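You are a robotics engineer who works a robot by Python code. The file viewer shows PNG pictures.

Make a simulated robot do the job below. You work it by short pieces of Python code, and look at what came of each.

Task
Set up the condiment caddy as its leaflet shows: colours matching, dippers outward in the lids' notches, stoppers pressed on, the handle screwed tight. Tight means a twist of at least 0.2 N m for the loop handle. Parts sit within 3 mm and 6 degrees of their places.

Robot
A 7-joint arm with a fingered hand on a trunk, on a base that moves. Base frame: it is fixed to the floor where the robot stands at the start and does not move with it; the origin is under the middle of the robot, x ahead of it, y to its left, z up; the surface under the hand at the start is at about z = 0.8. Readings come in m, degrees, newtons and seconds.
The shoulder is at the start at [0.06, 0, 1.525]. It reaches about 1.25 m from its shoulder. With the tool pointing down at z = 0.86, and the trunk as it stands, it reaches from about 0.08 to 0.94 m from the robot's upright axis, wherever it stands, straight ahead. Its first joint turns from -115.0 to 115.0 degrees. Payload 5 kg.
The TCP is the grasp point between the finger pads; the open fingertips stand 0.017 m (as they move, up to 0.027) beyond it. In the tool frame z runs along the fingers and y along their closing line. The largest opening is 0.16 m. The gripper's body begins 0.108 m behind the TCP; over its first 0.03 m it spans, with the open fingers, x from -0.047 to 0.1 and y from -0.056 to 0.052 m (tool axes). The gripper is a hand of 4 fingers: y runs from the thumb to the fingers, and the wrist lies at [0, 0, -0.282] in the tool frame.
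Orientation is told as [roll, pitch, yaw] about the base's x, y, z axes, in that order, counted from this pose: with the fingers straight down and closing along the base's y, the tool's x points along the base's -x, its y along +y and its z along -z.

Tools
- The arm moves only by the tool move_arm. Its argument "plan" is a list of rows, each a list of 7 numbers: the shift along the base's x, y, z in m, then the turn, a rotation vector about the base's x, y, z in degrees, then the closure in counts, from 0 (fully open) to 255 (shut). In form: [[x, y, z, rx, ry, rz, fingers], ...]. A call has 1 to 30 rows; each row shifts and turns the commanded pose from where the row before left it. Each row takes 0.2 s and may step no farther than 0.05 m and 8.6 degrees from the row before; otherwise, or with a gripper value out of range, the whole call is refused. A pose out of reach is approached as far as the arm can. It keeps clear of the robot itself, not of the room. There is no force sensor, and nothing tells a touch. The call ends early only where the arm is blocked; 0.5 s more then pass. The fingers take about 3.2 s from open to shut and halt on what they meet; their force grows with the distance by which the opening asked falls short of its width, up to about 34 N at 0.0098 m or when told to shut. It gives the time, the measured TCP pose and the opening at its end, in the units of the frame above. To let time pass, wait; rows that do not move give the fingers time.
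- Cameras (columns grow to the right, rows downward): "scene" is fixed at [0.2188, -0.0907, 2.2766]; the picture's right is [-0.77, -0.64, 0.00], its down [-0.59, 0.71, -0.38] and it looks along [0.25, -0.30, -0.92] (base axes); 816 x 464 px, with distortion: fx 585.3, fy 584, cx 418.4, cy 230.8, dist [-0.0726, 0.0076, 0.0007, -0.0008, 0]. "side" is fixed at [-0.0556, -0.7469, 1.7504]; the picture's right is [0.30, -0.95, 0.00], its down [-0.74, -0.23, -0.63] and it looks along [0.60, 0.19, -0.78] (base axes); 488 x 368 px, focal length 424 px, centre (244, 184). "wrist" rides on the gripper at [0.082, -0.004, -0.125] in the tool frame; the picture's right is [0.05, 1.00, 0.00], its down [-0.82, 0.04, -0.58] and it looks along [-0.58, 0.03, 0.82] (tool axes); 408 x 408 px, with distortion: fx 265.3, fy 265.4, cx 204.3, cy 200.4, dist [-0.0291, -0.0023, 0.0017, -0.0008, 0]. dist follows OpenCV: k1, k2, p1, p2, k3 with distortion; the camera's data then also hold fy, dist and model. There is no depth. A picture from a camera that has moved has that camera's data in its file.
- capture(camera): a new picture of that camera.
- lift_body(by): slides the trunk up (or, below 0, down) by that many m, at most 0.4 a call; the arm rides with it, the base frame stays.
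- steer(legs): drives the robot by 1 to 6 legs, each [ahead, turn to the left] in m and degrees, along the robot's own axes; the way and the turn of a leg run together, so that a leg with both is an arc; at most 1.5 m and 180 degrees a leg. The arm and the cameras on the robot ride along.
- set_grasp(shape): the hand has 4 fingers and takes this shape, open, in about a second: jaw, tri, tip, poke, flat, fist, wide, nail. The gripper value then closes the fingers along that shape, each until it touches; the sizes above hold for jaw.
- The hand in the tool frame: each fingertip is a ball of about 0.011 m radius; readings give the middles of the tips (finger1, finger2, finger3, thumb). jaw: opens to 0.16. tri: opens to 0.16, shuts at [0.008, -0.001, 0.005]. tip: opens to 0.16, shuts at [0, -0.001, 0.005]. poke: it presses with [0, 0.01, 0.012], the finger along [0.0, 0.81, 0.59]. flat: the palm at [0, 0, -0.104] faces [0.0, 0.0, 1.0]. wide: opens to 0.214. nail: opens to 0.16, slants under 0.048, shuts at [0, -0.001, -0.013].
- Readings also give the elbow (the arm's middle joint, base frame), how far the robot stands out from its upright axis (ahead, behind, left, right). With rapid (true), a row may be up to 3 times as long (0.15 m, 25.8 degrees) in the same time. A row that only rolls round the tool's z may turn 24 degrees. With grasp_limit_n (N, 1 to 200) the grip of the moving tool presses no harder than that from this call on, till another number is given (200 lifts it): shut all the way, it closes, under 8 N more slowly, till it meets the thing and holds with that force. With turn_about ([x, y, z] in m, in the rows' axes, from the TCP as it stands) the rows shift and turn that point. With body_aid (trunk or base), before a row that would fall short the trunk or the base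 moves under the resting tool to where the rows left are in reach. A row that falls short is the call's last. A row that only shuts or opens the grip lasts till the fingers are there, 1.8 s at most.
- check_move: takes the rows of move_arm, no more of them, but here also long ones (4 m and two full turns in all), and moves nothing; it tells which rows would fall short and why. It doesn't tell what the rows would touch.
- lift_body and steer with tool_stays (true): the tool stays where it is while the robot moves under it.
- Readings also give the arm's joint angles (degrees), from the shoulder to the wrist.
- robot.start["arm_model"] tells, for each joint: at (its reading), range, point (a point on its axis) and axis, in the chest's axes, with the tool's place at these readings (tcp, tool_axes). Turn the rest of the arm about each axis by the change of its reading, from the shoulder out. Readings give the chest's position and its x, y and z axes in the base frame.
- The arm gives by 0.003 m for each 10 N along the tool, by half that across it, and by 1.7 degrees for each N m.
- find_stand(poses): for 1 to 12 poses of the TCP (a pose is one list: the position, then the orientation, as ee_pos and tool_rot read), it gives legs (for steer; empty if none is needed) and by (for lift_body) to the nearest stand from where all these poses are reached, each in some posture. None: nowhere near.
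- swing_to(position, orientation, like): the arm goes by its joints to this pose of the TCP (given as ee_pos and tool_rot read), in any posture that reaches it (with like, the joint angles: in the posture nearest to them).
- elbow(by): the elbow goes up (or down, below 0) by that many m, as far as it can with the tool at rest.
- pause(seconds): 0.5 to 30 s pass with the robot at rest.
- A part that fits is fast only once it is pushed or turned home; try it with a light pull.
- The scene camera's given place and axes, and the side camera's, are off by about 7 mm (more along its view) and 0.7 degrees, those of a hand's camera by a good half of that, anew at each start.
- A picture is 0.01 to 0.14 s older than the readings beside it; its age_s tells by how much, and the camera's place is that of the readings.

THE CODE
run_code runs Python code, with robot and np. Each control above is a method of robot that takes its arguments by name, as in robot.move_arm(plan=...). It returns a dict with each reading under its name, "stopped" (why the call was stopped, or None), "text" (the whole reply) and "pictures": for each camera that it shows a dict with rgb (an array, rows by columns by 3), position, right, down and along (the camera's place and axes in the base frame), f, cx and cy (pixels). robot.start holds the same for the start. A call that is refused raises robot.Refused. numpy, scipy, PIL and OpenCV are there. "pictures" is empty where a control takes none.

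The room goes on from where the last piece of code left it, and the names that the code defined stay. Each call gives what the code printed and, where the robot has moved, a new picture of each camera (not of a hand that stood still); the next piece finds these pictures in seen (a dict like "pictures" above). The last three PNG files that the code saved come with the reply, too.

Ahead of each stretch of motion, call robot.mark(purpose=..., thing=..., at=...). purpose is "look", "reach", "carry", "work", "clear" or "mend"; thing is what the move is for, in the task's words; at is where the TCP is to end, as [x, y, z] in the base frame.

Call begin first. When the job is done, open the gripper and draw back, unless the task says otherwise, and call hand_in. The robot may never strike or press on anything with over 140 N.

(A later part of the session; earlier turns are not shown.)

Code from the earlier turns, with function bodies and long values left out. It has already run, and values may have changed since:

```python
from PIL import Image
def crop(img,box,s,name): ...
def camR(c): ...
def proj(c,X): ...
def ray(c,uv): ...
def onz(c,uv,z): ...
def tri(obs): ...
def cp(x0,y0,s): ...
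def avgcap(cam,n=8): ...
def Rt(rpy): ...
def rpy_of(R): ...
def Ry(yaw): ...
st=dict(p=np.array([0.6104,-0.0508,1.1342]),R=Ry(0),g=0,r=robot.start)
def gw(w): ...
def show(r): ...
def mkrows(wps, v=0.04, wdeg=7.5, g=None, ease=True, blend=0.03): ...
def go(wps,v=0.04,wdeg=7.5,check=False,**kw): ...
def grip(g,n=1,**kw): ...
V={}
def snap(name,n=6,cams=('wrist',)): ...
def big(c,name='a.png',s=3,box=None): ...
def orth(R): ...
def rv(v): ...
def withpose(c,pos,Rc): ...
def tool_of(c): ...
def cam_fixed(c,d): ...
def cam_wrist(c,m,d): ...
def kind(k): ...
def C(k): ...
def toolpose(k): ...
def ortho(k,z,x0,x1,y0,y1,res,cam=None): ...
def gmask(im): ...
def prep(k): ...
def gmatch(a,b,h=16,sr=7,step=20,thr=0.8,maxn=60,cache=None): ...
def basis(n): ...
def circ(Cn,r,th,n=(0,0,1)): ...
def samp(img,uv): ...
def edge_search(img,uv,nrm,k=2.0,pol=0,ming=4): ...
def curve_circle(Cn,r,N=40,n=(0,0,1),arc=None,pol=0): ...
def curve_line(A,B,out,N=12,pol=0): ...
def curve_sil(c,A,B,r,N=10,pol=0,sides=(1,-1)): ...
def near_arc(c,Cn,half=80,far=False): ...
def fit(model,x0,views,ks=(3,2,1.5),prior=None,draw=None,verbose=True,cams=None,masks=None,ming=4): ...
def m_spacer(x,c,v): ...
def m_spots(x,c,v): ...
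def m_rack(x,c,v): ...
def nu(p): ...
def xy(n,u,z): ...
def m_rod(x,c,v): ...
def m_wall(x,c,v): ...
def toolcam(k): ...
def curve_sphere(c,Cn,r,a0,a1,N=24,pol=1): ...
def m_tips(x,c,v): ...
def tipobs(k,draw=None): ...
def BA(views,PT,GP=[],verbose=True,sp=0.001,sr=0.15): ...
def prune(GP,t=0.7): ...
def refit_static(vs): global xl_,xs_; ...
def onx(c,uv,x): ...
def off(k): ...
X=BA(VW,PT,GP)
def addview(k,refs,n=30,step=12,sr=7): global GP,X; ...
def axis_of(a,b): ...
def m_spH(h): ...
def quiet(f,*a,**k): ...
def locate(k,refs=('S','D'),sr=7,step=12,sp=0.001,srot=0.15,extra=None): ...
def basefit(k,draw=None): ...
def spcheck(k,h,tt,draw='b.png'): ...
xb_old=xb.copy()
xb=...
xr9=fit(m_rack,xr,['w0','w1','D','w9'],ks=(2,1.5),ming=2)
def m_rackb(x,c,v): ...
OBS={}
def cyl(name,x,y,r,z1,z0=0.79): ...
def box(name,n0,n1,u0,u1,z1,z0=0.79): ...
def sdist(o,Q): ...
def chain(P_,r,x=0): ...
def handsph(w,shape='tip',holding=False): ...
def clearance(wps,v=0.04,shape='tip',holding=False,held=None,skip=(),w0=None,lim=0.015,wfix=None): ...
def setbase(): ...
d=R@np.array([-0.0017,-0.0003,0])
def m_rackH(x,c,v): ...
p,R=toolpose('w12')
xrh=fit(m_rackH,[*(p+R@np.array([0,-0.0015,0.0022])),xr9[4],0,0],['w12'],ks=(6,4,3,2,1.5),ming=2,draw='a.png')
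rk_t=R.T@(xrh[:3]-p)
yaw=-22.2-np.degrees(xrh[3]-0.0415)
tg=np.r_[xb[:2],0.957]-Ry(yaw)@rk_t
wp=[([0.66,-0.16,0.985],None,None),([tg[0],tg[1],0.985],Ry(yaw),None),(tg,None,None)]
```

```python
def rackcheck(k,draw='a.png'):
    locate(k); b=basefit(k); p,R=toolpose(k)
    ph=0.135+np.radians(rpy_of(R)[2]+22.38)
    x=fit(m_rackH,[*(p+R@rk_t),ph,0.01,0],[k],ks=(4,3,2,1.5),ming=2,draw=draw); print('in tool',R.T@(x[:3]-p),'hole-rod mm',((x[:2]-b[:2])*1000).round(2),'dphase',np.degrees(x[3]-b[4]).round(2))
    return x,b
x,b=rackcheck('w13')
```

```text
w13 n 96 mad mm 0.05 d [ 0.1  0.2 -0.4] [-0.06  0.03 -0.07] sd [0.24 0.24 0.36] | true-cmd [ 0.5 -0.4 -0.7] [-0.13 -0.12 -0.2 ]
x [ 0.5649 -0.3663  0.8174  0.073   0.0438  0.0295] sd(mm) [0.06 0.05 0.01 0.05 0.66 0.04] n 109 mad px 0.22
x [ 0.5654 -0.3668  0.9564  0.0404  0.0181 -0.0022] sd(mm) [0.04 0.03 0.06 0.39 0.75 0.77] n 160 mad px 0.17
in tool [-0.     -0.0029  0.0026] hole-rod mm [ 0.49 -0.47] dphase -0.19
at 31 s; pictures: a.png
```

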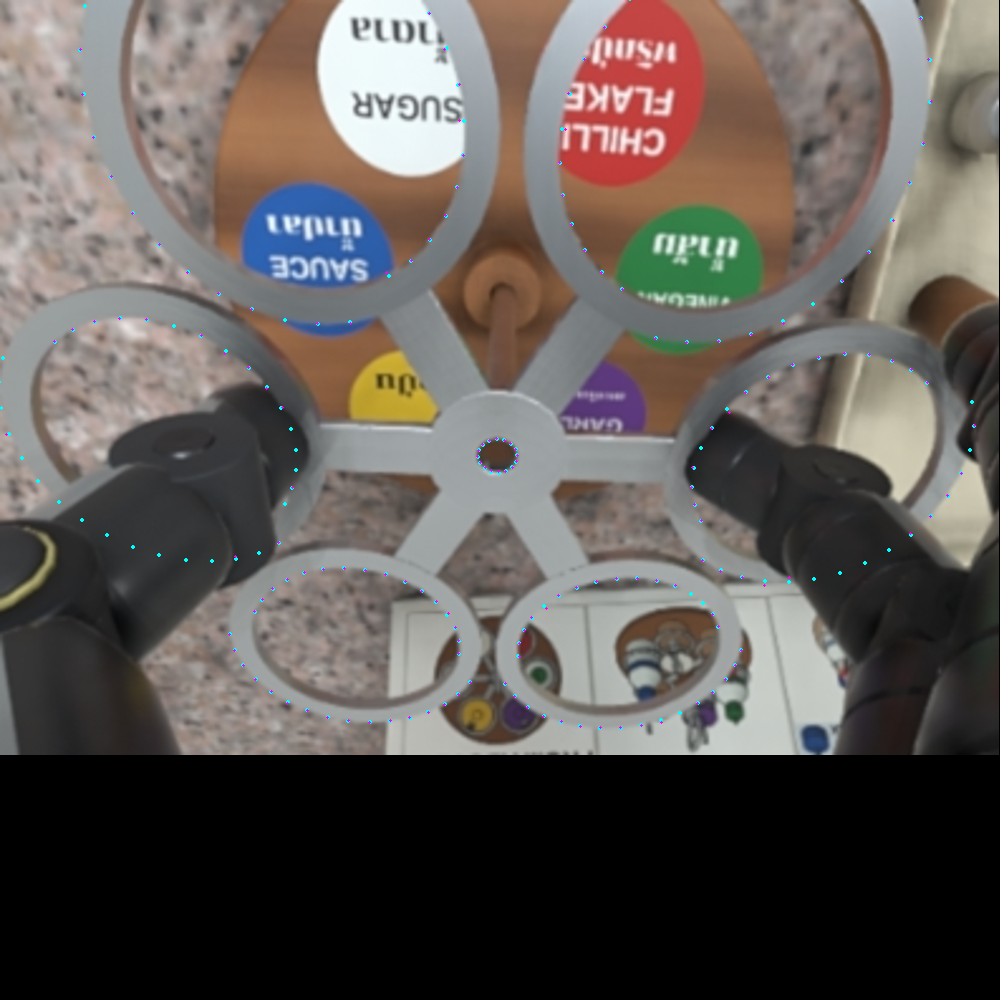

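```python
go([(st['p']+[-0.0004,0.0003,-0.0095],Ry(yaw+0.15),None)],v=0.005)
snap('w14',n=8); x,b=rackcheck('w14')
```

```text
t 32.0 stop None pos [0.5654, -0.364, 0.9493] rot [0.0, -0.2, -27.8] w 0.0834 | cmd [ 0.5659 -0.3634  0.9502] [  0.    0.  -27.4]
  tips [[0.0298, 0.0993, 0.0016], [-0.0008, 0.049, 0.0057], [-0.0306, 0.1002, 0.0013], [-0.0012, -0.0568, 0.004]] J [27.4, 68.5, -10.3, 99.5, 39.0, 15.4, -131.4] elb [0.4816, -0.227, 1.6658]
w14 n 100 mad mm 0.04 d [ 1.2  0.5 -0.3] [-0.07 -0.03  0.06] sd [0.23 0.24 0.38] | true-cmd [-0.1 -0.3 -1.6] [-0.12 -0.2  -0.31]
x [ 0.5649 -0.3665  0.8174  0.0729  0.0449  0.0294] sd(mm) [0.05 0.05 0.01 0.05 0.65 0.04] n 113 mad px 0.22
x [ 0.5646 -0.3663  0.9459  0.0415  0.0151 -0.003 ] sd(mm) [0.03 0.03 0.04 0.39 0.66 0.73] n 165 mad px 0.17
in tool [-0.     -0.0029  0.0027] hole-rod mm [-0.35  0.18] dphase -0.19
at 32 s; pictures: scene, wrist, side, a.png
```

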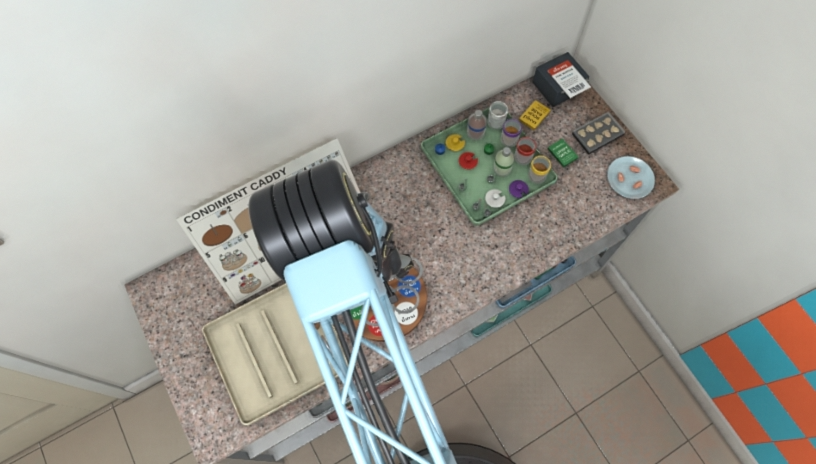

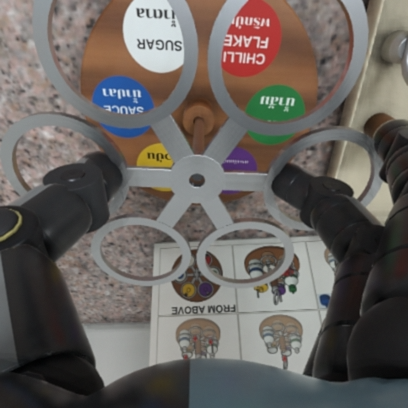

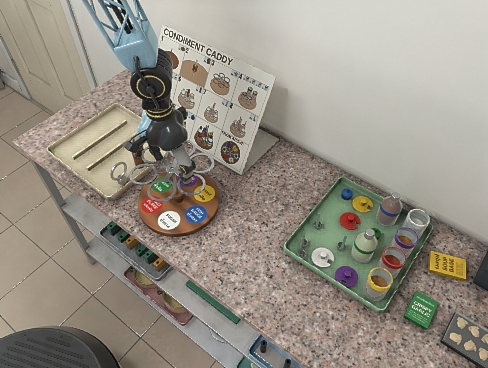

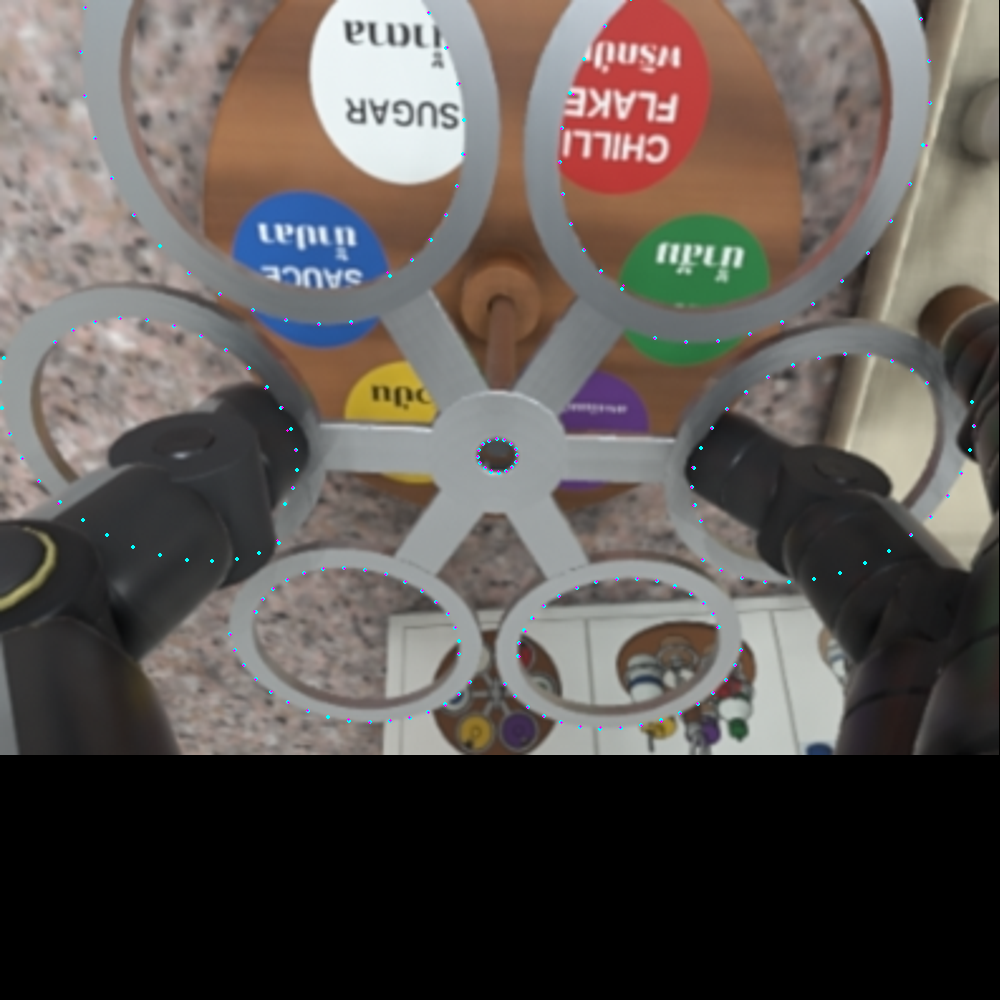

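```python
go([(st['p']+[0.0004,-0.0001,-0.002],None,None),(st['p']+[0.0005,-0.0001,-0.010],None,None)],v=[0.002,0.003])
snap('w15'); x,b=rackcheck('w15')
```

```text
t 33.4 stop None pos [0.5666, -0.3635, 0.9392] rot [0.0, -0.2, -27.8] w 0.0834 | cmd [ 0.5664 -0.3635  0.9402] [  0.    0.  -27.4]
  tips [[0.0298, 0.0993, 0.0016], [-0.0008, 0.049, 0.0057], [-0.0306, 0.1002, 0.0013], [-0.0012, -0.0568, 0.004]] J [27.6, 69.6, -10.0, 98.6, 38.8, 15.1, -131.2] elb [0.4859, -0.2309, 1.6581]
w15 n 98 mad mm 0.05 d [ 0.3 -0.2 -0.1] [-0.08 -0.06 -0.03] sd [0.24 0.27 0.42] | true-cmd [ 0.6 -0.2 -1.7] [-0.08 -0.15 -0.33]
x [ 0.5649 -0.3665  0.8174  0.073   0.0447  0.0295] sd(mm) [0.05 0.05 0.01 0.05 0.61 0.03] n 125 mad px 0.19
x [ 0.5657 -0.3663  0.9357  0.0413  0.0177 -0.0026] sd(mm) [0.04 0.03 0.05 0.41 0.68 0.75] n 165 mad px 0.21
in tool [-0.0001 -0.0028  0.0027] hole-rod mm [0.86 0.14] dphase -0.19
at 33 s; pictures: scene, wrist, side, a.png
```

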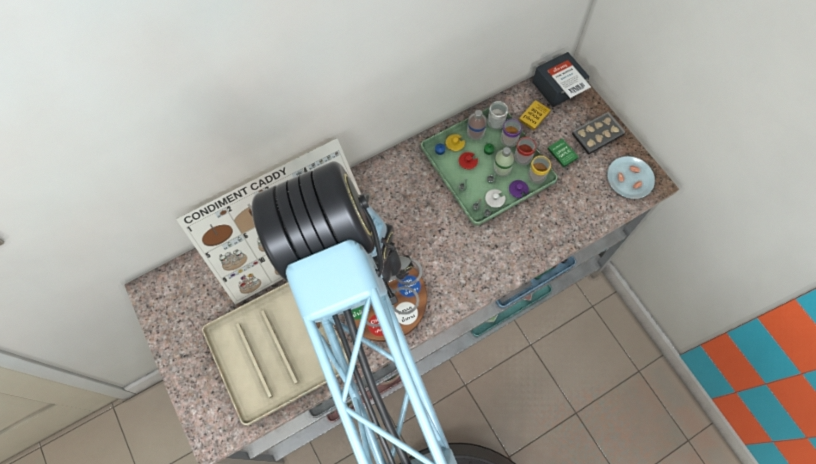

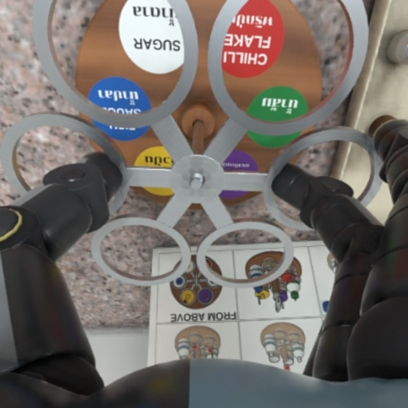

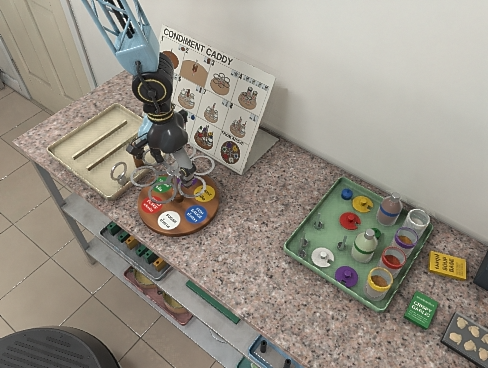

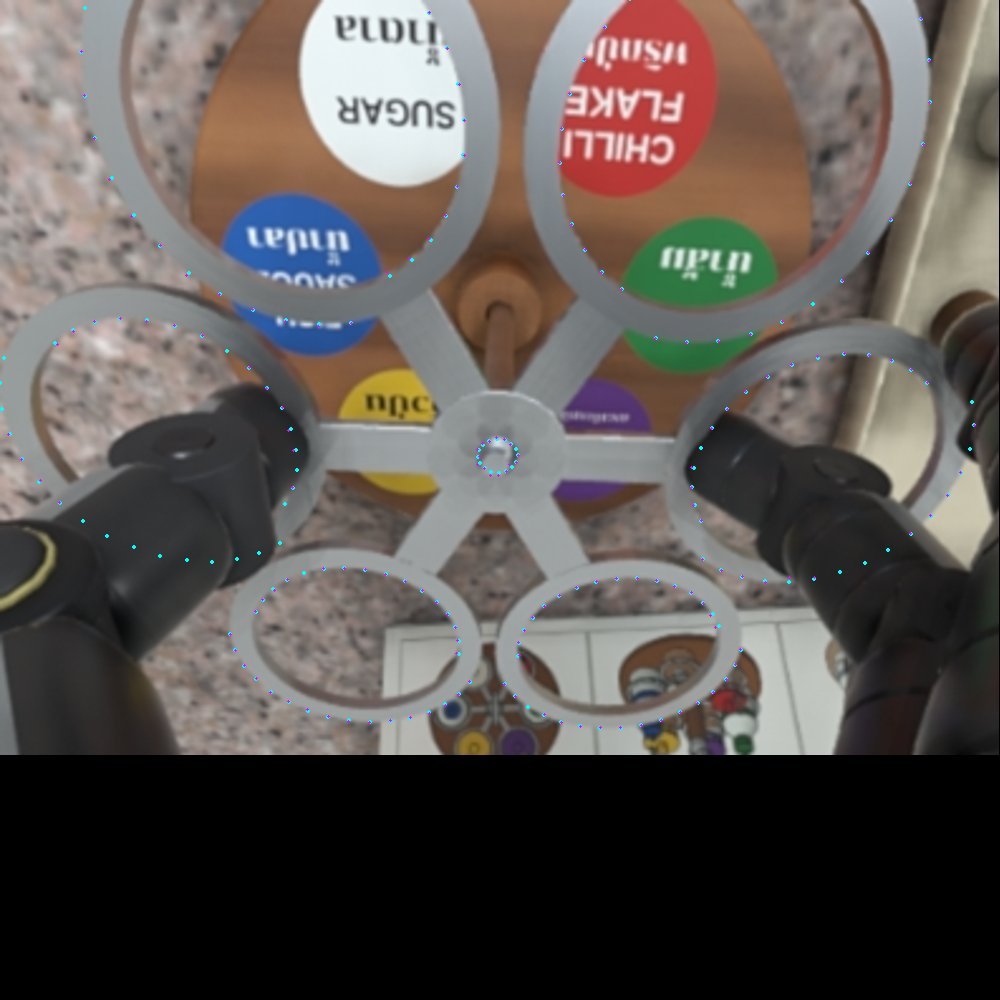

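```python
p0=st['p'].copy()
wp=[([p0[0]-0.0002,p0[1]+0.0003,0.864],Ry(yaw+0.4),None),([p0[0]-0.0002,p0[1]+0.0003,0.853],None,None)]
clearance(wp,[0.015,0.005],holding=True)
go(wp,v=[0.015,0.005])
snap('w16',cams=('wrist','side')); x,b=rackcheck('w16')
```

```text
rows 9 clear: {'rod': (14.0, 8, [0.0, 0.0, -0.129])}
t 35.5 stop None pos [0.568, -0.3634, 0.8528] rot [-0.1, -0.1, -27.2] w 0.0833 | cmd [ 0.5662 -0.3632  0.853 ] [  0.    0.  -27.2]
  tips [[0.0301, 0.0982, 0.0019], [-0.0003, 0.0478, 0.0058], [-0.0302, 0.0988, 0.0024], [0.0003, -0.0585, 0.0041]] J [29.4, 78.9, -7.6, 91.2, 37.2, 12.3, -130.2] elb [0.4909, -0.2481, 1.5767]
w16 n 37 mad mm 0.07 d [-0.   1.1 -0.1] [-0.04 -0.05 -0.05] sd [0.39 0.51 0.48] | true-cmd [ 0.8  0.5 -1.2] [-0.07 -0.13 -0.04]
x [ 0.5649 -0.3667  0.8174  0.0728  0.0441  0.0295] sd(mm) [0.04 0.04 0.01 0.03 0.55 0.03] n 116 mad px 0.19
x [ 0.5653 -0.3661  0.8494  0.0497  0.0188 -0.0014] sd(mm) [0.04 0.03 0.05 0.39 0.65 0.73] n 154 mad px 0.15
in tool [ 0.0001 -0.0037  0.0024] hole-rod mm [0.41 0.66] dphase 0.32
at 35 s; pictures: scene, wrist, side, a.png
```

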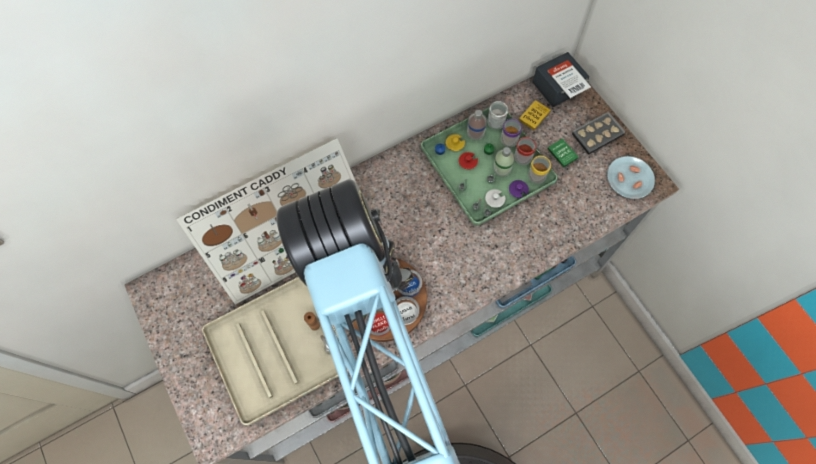

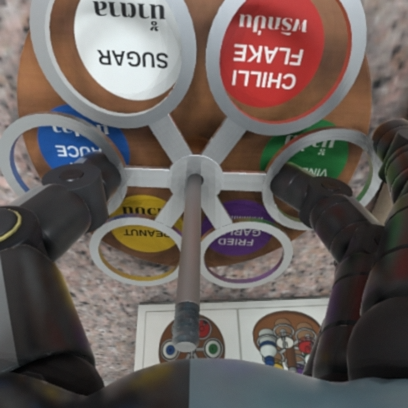

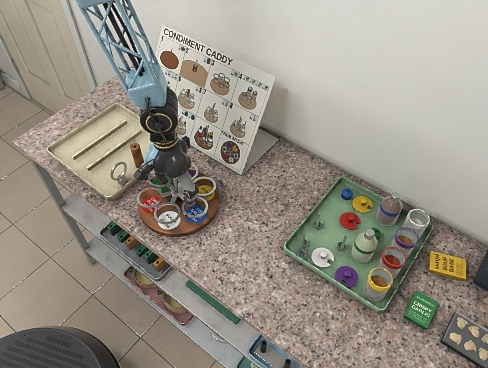

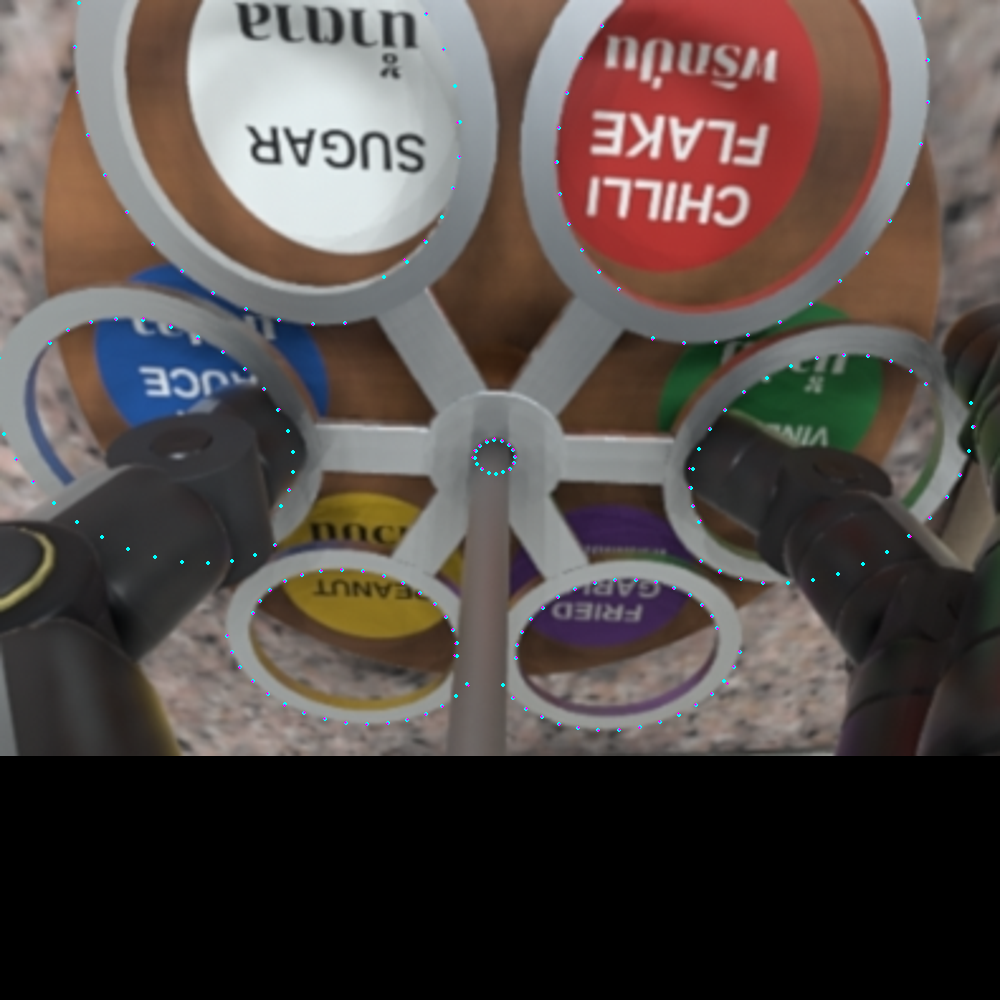

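```python
xb[:2]=b[:2]; xb[4]=b[4]
def m_tip(x,c,v): return [curve_circle([b[0],b[1],x[0]],x[1],16,arc=near_arc(c,[b[0],b[1],x[0]],80,True))]
fit(m_tip,[0.938,0.003],['w16'],ks=(5,3,2),ming=2)
big(V['w16'],'a.png',10,(150,290,230,370))
def m_jar(x,c,v):
    top=np.array(x[:3]); return [curve_circle(top,x[3],20,arc=near_arc(c,top,85,True)),curve_circle(top,x[4],20,arc=near_arc(c,top,80)),curve_circle(top-[0,0,x[5]],x[3],20,arc=near_arc(c,top,70))]
J={}
for k in ['jy','jr','jp','jw']:
    J[k]=fit(m_jar,[*X[k],0.026,0.023,0.009],['S','D'],ks=(2,1.5,1),draw='b.png' if k=='jy' else None); print(k,nu(J[k][:3]))
for k in ['bb','bg','ly','lr','lw','lp','sb']: print(k,X[k],nu(X[k]))
ims=[np.clip(ortho(k,0.8035,0.35,0.85,-1.1,-0.6,0.0007)[0],0,255).astype(np.uint8) for k in ['S','D']]
Image.fromarray(np.hstack(ims)).save('c.png')
```

```text
x [0.9358 0.0069] sd(mm) [0.1 0.1] n 13 mad px 0.89
x [ 0.4538 -0.914   0.8738  0.0266  0.0228 -0.0071] sd(mm) [0.23 0.2  0.7  0.25 0.26 1.06] n 116 mad px 0.11
jy [ 0.739  -0.7037]
x [ 0.5196 -0.9393  0.874   0.0246  0.0238  0.0188] sd(mm) [0.3  0.23 0.72 0.3  0.29 1.12] n 115 mad px 0.14
jr [ 0.8096 -0.705 ]
x [ 0.5847 -0.9645  0.874   0.025   0.0239  0.0177] sd(mm) [0.32 0.28 0.78 0.35 0.3  1.17] n 110 mad px 0.16
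jp [ 0.8793 -0.7063]
x [ 0.65   -0.9895  0.873   0.027   0.0223 -0.0001] sd(mm) [0.32 0.25 0.63 0.27 0.29 0.98] n 102 mad px 0.12
jw [ 0.9492 -0.7075]
bb [ 0.6765 -0.9226  0.9061] [ 0.9512 -0.6357]
bg [ 0.5459 -0.8722  0.9045] [ 0.8112 -0.6329]
ly [ 0.7012 -0.8557  0.8256] [ 0.9516 -0.5643]
lr [ 0.6359 -0.8301  0.8272] [ 0.8815 -0.5626]
lw [ 0.5053 -0.7809  0.8248] [ 0.7419 -0.561 ]
lp [ 0.4713 -0.8453  0.8273] [ 0.7319 -0.6331]
sb [ 0.7218 -0.8097  0.8166] [ 0.9552 -0.514 ]
at 35 s; pictures: a.png, b.png, c.png
```

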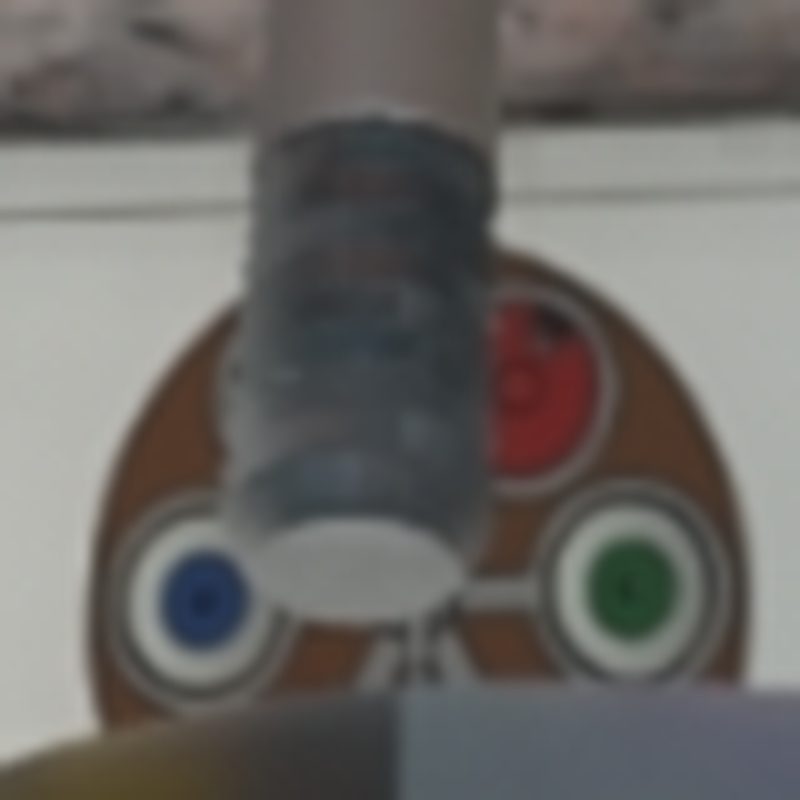

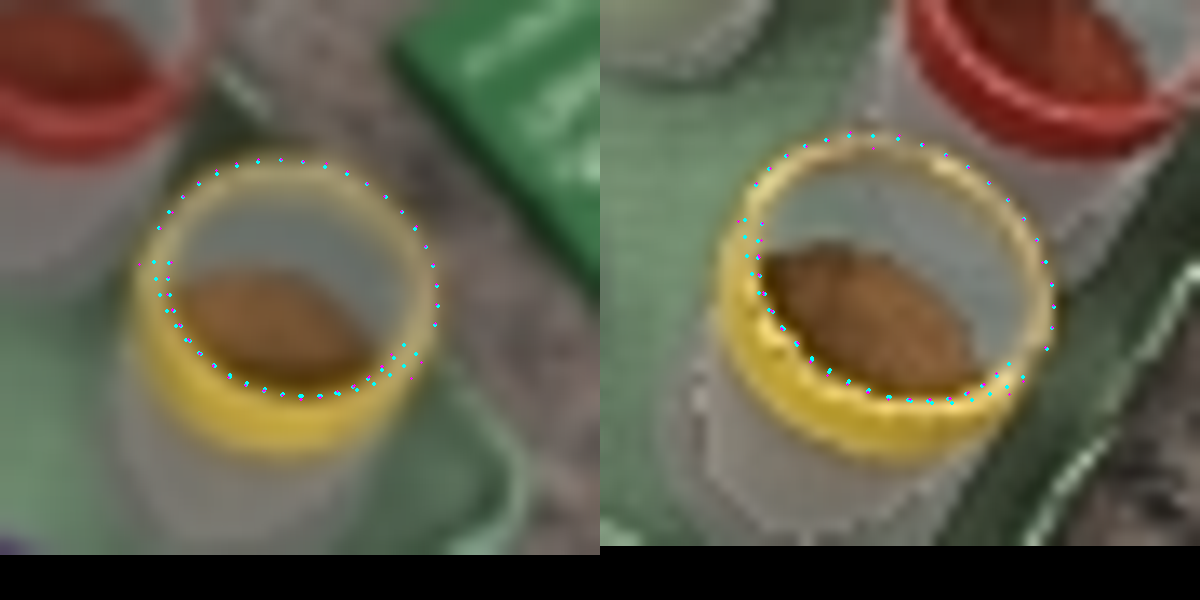

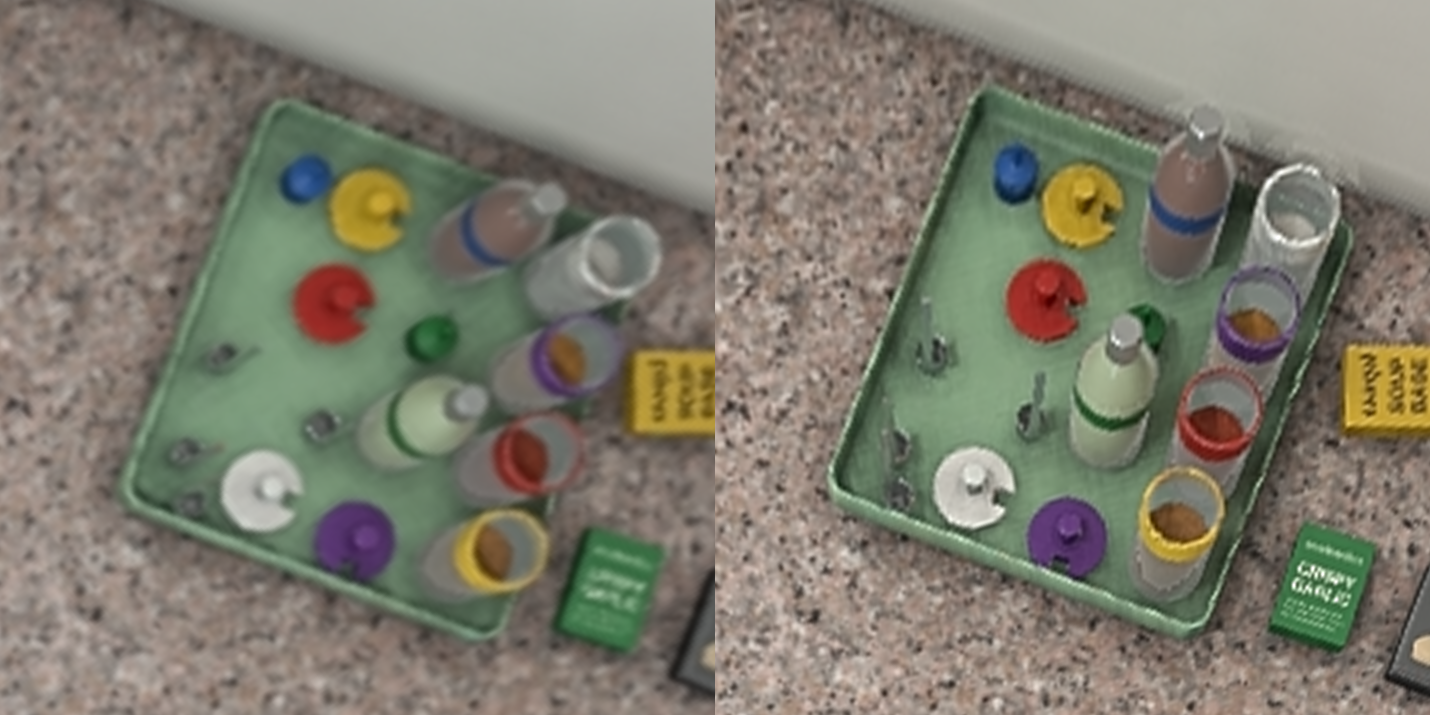

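```python
c16=C('w16'); v=ray(c16,(185.5,347))[0]; t=((b[:2]-c16['position'][:2])@v[:2])/(v[:2]@v[:2]); print('rod tip',c16['position']+t*v)
box('wall',1.04,1.2,-2,2,3); box('table',0.51,1.04,-1.1,0.45,0.7992,0.7)
box('gF',0.692,0.703,-0.745,-0.462,0.822); box('gB',0.992,1.003,-0.75,-0.465,0.822); box('gL',0.695,1.0,-0.474,-0.462,0.822); box('gR',0.695,1.0,-0.75,-0.738,0.822); box('gfloor',0.695,1.0,-0.745,-0.465,0.8035)
for k in J: cyl(k,J[k][0],J[k][1],0.0268,0.874)
def bottle(k,x,y,z0): 
    cyl(k,x,y,0.0268,z0+0.066); cyl(k+'2',x,y,0.02,z0+0.078); cyl(k+'3',x,y,0.011,z0+0.103)
for k in ['bb','bg']: bottle(k,X[k][0],X[k][1],0.8035)
for k in ['ly','lr','lw','lp']: cyl(k,X[k][0],X[k][1],0.028,0.813); cyl(k+'k',X[k][0],X[k][1],0.008,0.827)
cyl('sb',0.722,-0.81,0.015,0.83); cyl('sg',0.612,-0.902,0.015,0.83)
for i,q in enumerate([(0.600,-0.755),(0.534,-0.730),(0.498,-0.733),(0.553,-0.825)]): cyl('d%d'%i,q[0],q[1],0.016,0.885)
cyl('soup',0.575,-1.085,0.05,0.825); cyl('garlic',0.435,-1.03,0.05,0.825)
setbase(); cyl('rack',xb[0],xb[1],0.108,0.8494)
ANG=dict(p=0,g=1,r=2,w=3,b=4,y=5)
def spot(cn): a=xb[4]+ANG[cn]*np.pi/3; return xb[:2]+0.073*np.array([np.cos(a),np.sin(a)])
def sclear(p,R,w,holding,skip=(),shape='tip',obs=None):
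    Sx=handsph(w,shape,holding); Q=np.array(p)+Sx[:,:3]@R.T; best=(1,None)
    for k,o in (obs or OBS).items():
        if k in skip: continue
        d=(sdist(o,Q)-Sx[:,3]).min()
        if d<best[0]: best=(d,k)
    return best
def yawscan(p,wo,wc,skip=(),shape='tip',obs=None,step=10,thr=-1):
    out={}
    for y in range(-290,70,step):
        a=min(sclear(p,Ry(y),wo,False,skip,shape,obs),sclear(p,Ry(y),wc,'both',skip,shape,obs)); out[y]=a
    print(' '.join('%d:%d'%(y,round(a[0]*1000)) for y,a in out.items() if a[0]>thr)); return out
O=dict(OBS); del O['rack']
for k in ['jy','jp','jr','jw','bg','bb']:
    jar=k[0]=='j'; q=J[k] if jar else X[k]; h=0.063 if jar else 0.057
    sk=[k,k+'2',k+'3']
    print(k,'pick'); yawscan([q[0],q[1],0.8035+h],0.066,0.052,sk,obs=O,thr=0.002)
    for s in sk: O.pop(s,None)
    s=spot(k[1]); print(k,'place'); yawscan([s[0],s[1],0.8174+h],0.062,0.052,obs=O,thr=0.002)
    O[k]=('cyl',s[0],s[1],0.0268,0.79,0.8174+(0.0705 if jar else 0.066))
    if not jar: O[k+'2']=('cyl',s[0],s[1],0.02,0.79,0.8174+0.078); O[k+'3']=('cyl',s[0],s[1],0.011,0.79,0.8174+0.103)
```

```text
rod tip [ 0.5649 -0.3667  0.9406]
jy pick
-250:5 -240:9 -230:14 -220:21 -210:26 -200:26 -190:26 -180:26 -170:22 -160:11 -20:6 -10:25 0:26 10:19 20:12 30:4
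jy place
-280:10 -270:21 -260:32 -250:42 -240:46 -230:46 -220:46 -210:44 -200:35 -190:25 -180:15 -170:3 -120:9 -110:20 -100:30 -90:33 -80:37 -70:43 -60:43 -50:44 -40:37 -30:27 -20:16 -10:4
jp pick
-250:3 -240:8 -230:13 -220:20 -210:21 -200:21 -190:22 -180:18 -170:11 -160:7 -20:4
jp place
-160:9 -150:21 -140:29 -130:25 -120:15 -110:3 10:4 20:12 30:20 40:16 50:4
jr pick
-290:29 -280:29 -270:28 -260:21 -250:13 -240:5 -160:7 -150:15 -140:3 -80:6 20:4 30:15 40:24 50:24 60:30
jr place
-290:20 -280:30 -270:40 -260:46 -250:43 -240:43 -230:44 -220:37 -210:27 -200:16 -190:4 -80:9 -70:20 -60:17 -50:5 -40:4 -30:5 -20:5 -10:4 0:5 10:3 60:9
jw pick
-290:4 -280:5 -270:8 -260:13 -250:13 -240:5 20:4 40:8
jw place
-290:3 -170:4 -160:12 -150:2 20:9 30:21 40:31 50:25 60:15
bg pick
-290:17 -280:18 -270:21 -260:21 -250:14 -240:7 -140:2 -80:7 -70:18 -60:12 50:16 60:17
bg place

bb pick
-280:3 -270:6 -260:11 -250:13 -240:3 -40:8 -30:19 -20:24 -10:17 0:17 10:18 20:23 30:9 40:3 50:6 60:3
bb place
-230:3
at 35 s; pictures: none, as the robot has not moved
```

```python
robot.mark(purpose='clear',thing='ring rack',at=[0.566,-0.363,0.985])
grip(gw(0.106))
wp=[([st['p'][0],st['p'][1],0.88],None,None),([st['p'][0],st['p'][1],0.975],None,None),([0.545,-0.42,1.0],None,gw(0.07)),([0.43,-0.74,1.02],Ry(-15),None)]
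vv=[0.015,0.04,0.045,0.048]
clearance(wp,vv,skip=['rack']); go(wp,vv,check=True)
```

```text
t 37.2 stop None pos [0.5685, -0.363, 0.8523] rot [0.0, -0.1, -27.2] w 0.1068 | cmd [ 0.5662 -0.3632  0.853 ] [  0.    0.  -27.2]
  tips [[0.0303, 0.1239, -0.0148], [-0.0002, 0.0627, 0.0052], [-0.0292, 0.1244, -0.014], [-0.0004, -0.0664, 0.0043]] J [29.5, 78.9, -7.5, 91.2, 37.2, 12.2, -130.3] elb [0.4915, -0.2497, 1.578]
rows 16 clear: {}
16 every row is in reach
fingertips at the last pose, as now bent (base frame): [[0.434, -0.613, 1.035], [0.447, -0.68, 1.014], [0.492, -0.629, 1.034], [0.414, -0.804, 1.016]]
at 37 s; pictures: scene, wrist, side
```

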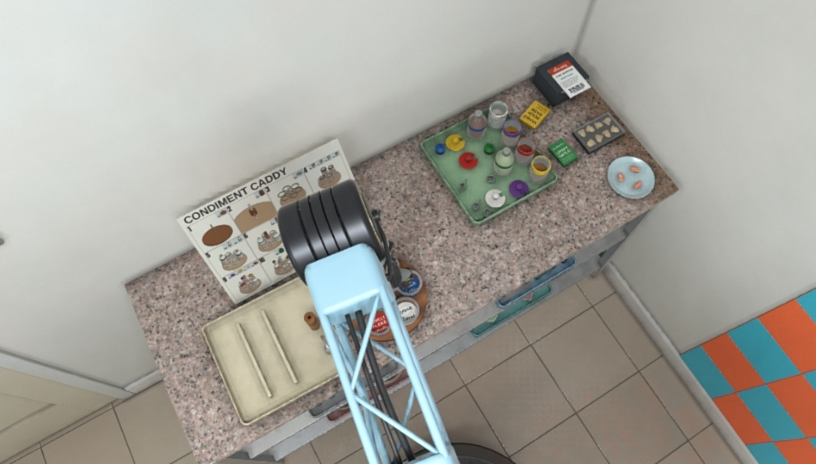

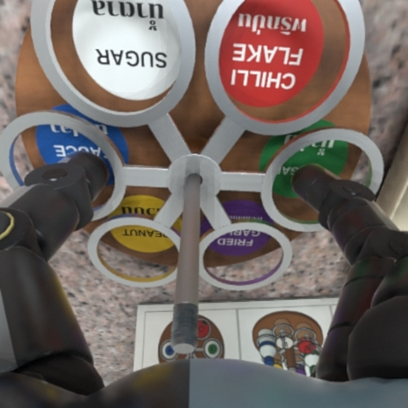

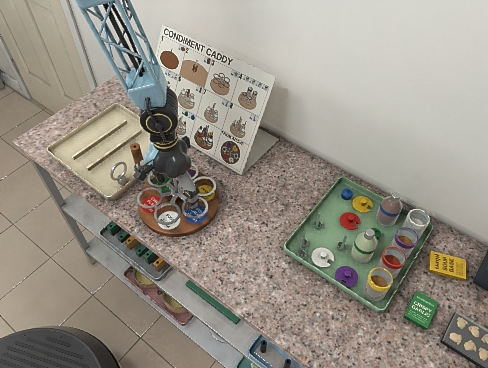

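```python
snap('w17'); x,b=rackcheck('w17',draw=None)
robot.mark(purpose='reach',thing='yellow jar',at=[J['jy'][0],J['jy'][1],0.866])
go(wp,vv)
c=snap('w18',n=10,cams=('wrist','side','scene')); big(c); locate('w18')
```

```text
w17 n 49 mad mm 0.08 d [-0.3  1.3  0.3] [ 0.   -0.02 -0.03] sd [0.24 0.29 0.21] | true-cmd [ 1.   1.  -1.3] [ 0.   -0.17 -0.01]
x [ 0.5648 -0.3665  0.8174  0.073   0.0459  0.0295] sd(mm) [0.04 0.04 0.01 0.03 0.59 0.03] n 113 mad px 0.19
x [ 0.565  -0.366   0.8494  0.0466  0.     -0.0002] sd(mm) [0.03 0.03 0.04 0.36 0.65 0.72] n 168 mad px 0.14
in tool [ 0.0002 -0.0043  0.0023] hole-rod mm [0.23 0.56] dphase 0.04
t 40.9 stop None pos [0.4309, -0.7399, 1.0202] rot [0.2, 0.1, -15.1] w 0.0705 | cmd [ 0.43 -0.74  1.02] [  0.   0. -15.]
  tips [[0.0301, 0.1257, -0.0151], [-0.0005, 0.0451, 0.0063], [-0.03, 0.1254, -0.0145], [-0.0005, -0.0481, 0.0031]] J [54.5, 75.2, -17.0, 65.0, 24.6, 43.3, -152.4] elb [0.3376, -0.4094, 1.613]
w18 n 160 mad mm 0.04 d [ 0.7 -0.9  0.1] [ 0.03  0.08 -0.02] sd [0.06 0.14 0.08] | true-cmd [ 0.5  0.7 -0.4] [ 0.27 -0.08 -0.12]
at 41 s; pictures: scene, wrist, side, a.png
```

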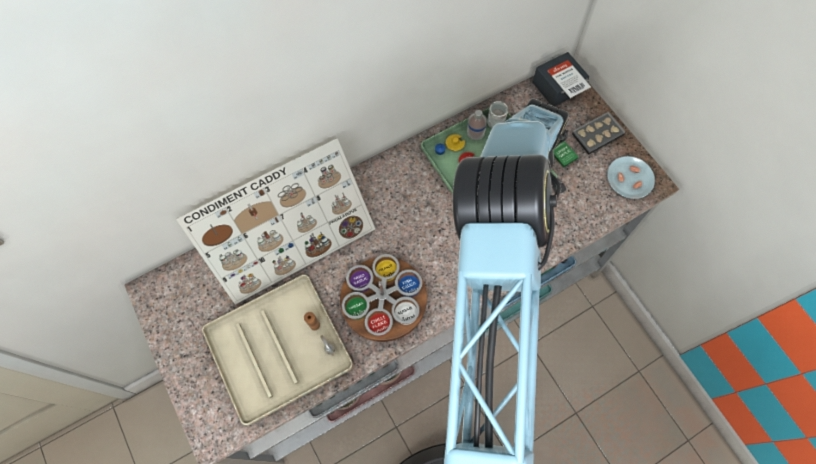

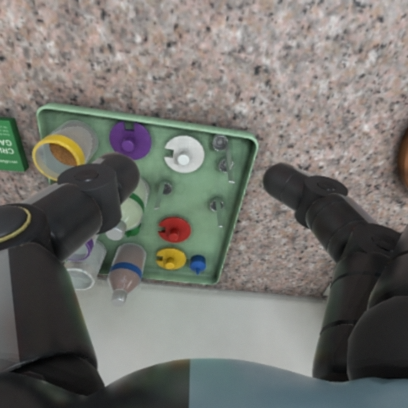

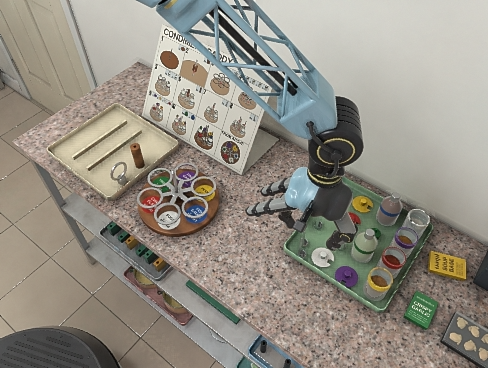

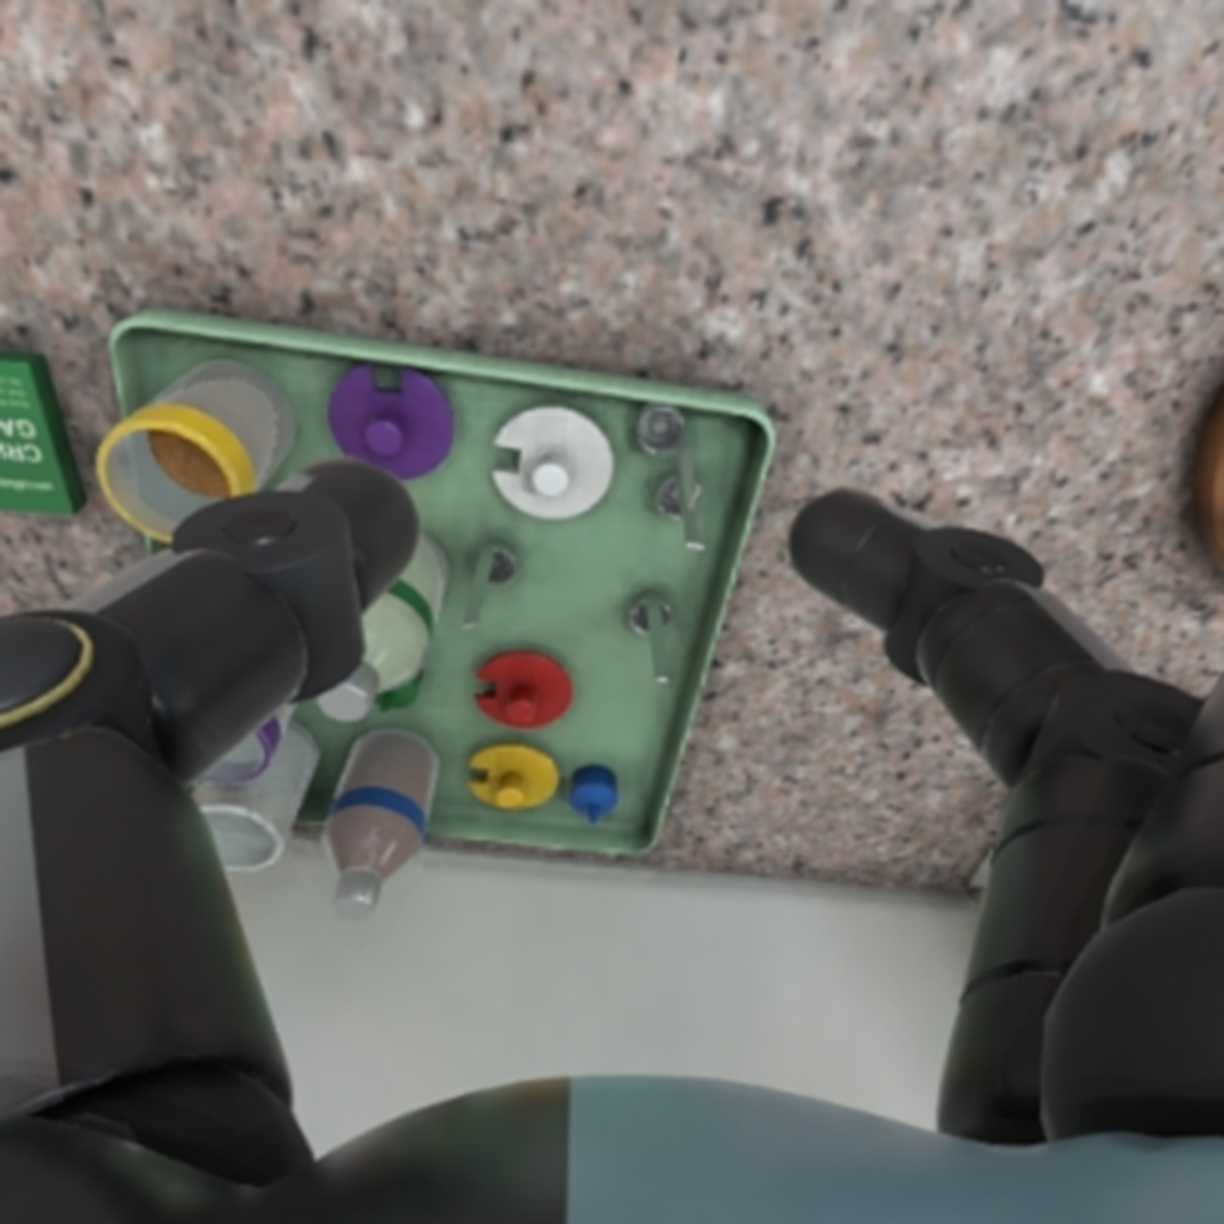

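```python
r=robot.steer(legs=[[0,-100],[0.457,0],[0,72]],tool_stays=True); print(r['text']); st['r']=r
```

```text
time_s: 74.7
ee_pos: [0.4298, -0.7382, 1.0196]
tool_rot: [0.3, 0.0, -14.7]
grip_width: 0.0705
shape: tip
fingertips: [[0.0301, 0.1257, -0.0151], [-0.0005, 0.0451, 0.0063], [-0.03, 0.1254, -0.0145], [-0.0005, -0.0481, 0.0031]]
joint angles: [3.0, 57.2, -1.6, 118.9, 21.9, 4.4, -127.7]
elbow: [0.3734, -0.6915, 1.759]
trunk travel left (down, up): [-0.879, 0.111]
robot x, y, heading: [-0.0677, -0.4461, -26.3]
stands out: [0.636, 0.31, 0.35, 0.35]
chest position: [-0.0673, -0.4449, 1.5232]
chest axes: [[0.894, -0.448, -0.0001], [0.448, 0.894, 0.0001], [0.0001, -0.0001, 1.0]]
at 75 s; pictures: scene, wrist, side
```

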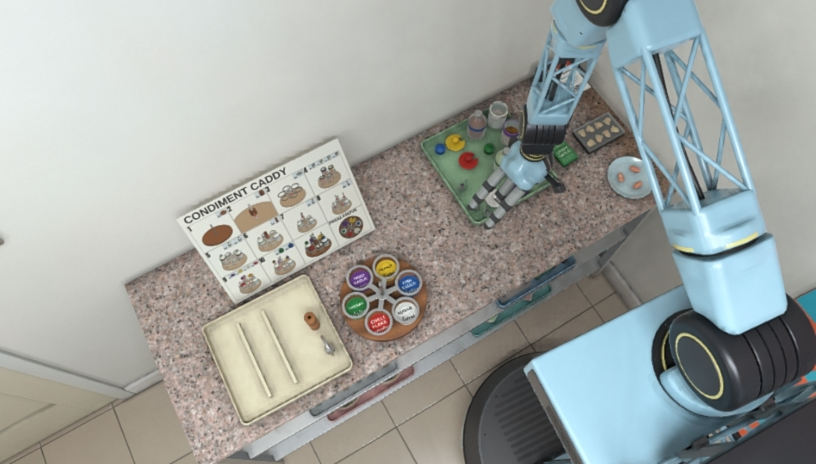

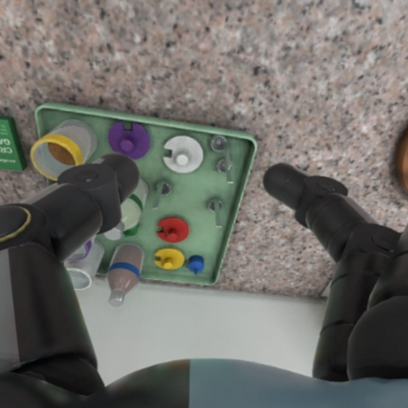

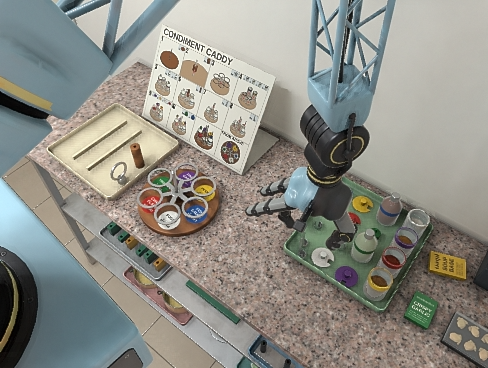

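```python
st['p']=np.array(r['ee_pos']); st['R']=Ry(-15)
snap('w19'); locate('w19')
def chk(p,yaw):
    d=np.array(p)-st['p']; y0=rpy_of(st['R'])[2]
    print(p,yaw,robot.check_move(plan=[[float(d[0]),float(d[1]),float(d[2]),0,0,float(yaw-y0),float(st['g'])]])['text'].split('\n')[0])
chk([0.65,-0.9895,0.866],-100); chk([0.722,-0.81,0.82],-20); chk([0.658,-0.2,0.87],-20); chk([0.65,-0.9895,1.0],-100); chk([0.70,-0.856,0.82],-150)
```

```text
w19 n 160 mad mm 0.04 d [-0.5 -0.2  0.1] [ 0.01 -0.05 -0.04] sd [0.06 0.14 0.08] | true-cmd [ 0.9 -0.1  0. ] [ 0.32 -0.04  0.26]
[0.65, -0.9895, 0.866] -100 every row is in reach
[0.722, -0.81, 0.82] -20 every row is in reach
[0.658, -0.2, 0.87] -20 every row is in reach
[0.65, -0.9895, 1.0] -100 every row is in reach
[0.7, -0.856, 0.82] -150 every row is in reach
at 75 s; pictures: scene, wrist, side
```

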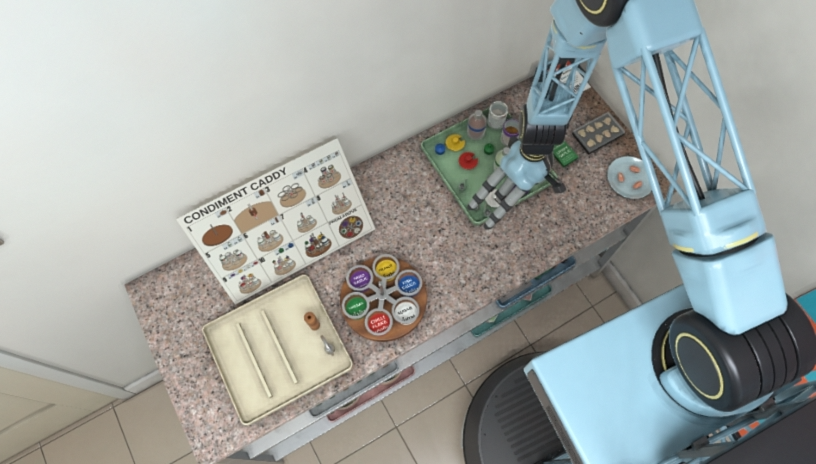

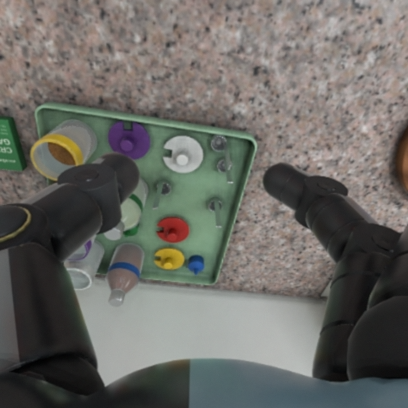

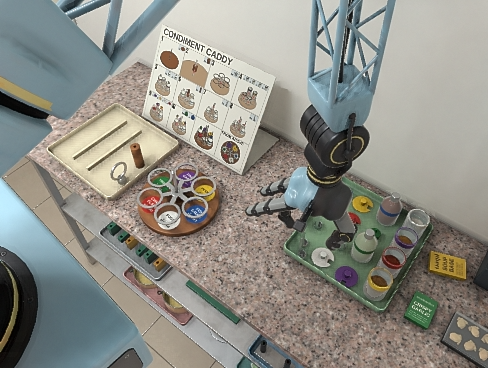

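```python
r=robot.lift_body(by=-0.2,tool_stays=True); st['r']=r; show(r); print(r['chest position'])
st['p']=np.array([0.43,-0.7390,1.02])
wp=[([J['jy'][0]-0.005,J['jy'][1]+0.02,0.96],Ry(-5),gw(0.07)),([J['jy'][0],J['jy'][1],0.915],None,None)]
if clearance(wp,[0.045,0.025])>0.01:
    go(wp,[0.045,0.025]); c=snap('w20',n=8); big(c); locate('w20')
```

```text
t 78.2 stop None pos [0.4302, -0.7382, 1.0201] rot [0.3, 0.0, -14.7] w 0.0705 | cmd [ 0.4298 -0.7382  1.0196] [  0.   0. -15.]
  tips [[0.0301, 0.1257, -0.0151], [-0.0005, 0.0451, 0.0063], [-0.03, 0.1254, -0.0145], [-0.0005, -0.0481, 0.0031]] J [-5.6, 34.1, -11.8, 125.4, 18.4, 22.2, -123.3] elb [0.2764, -0.5934, 1.7122]
[-0.0668, -0.4451, 1.3249]
rows 8 clear: {}
t 80.3 stop None pos [0.4534, -0.9133, 0.9163] rot [0.2, 0.1, -4.8] w 0.0705 | cmd [ 0.4538 -0.914   0.915 ] [ 0.  0. -5.]
  tips [[0.0301, 0.1257, -0.0151], [-0.0005, 0.0451, 0.0063], [-0.03, 0.1254, -0.0145], [-0.0005, -0.0481, 0.0031]] J [11.5, 51.6, -6.8, 104.8, 13.5, 24.5, -139.9] elb [0.3096, -0.7347, 1.596]
w20 n 35 mad mm 0.03 d [ 0.8 -0.7 -0.2] [ 0.04 -0.02 -0.06] sd [0.19 0.27 0.16] | true-cmd [0.5 1.2 0.9] [ 0.36 -0.08  0.18]
at 80 s; pictures: scene, wrist, side, a.png
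```

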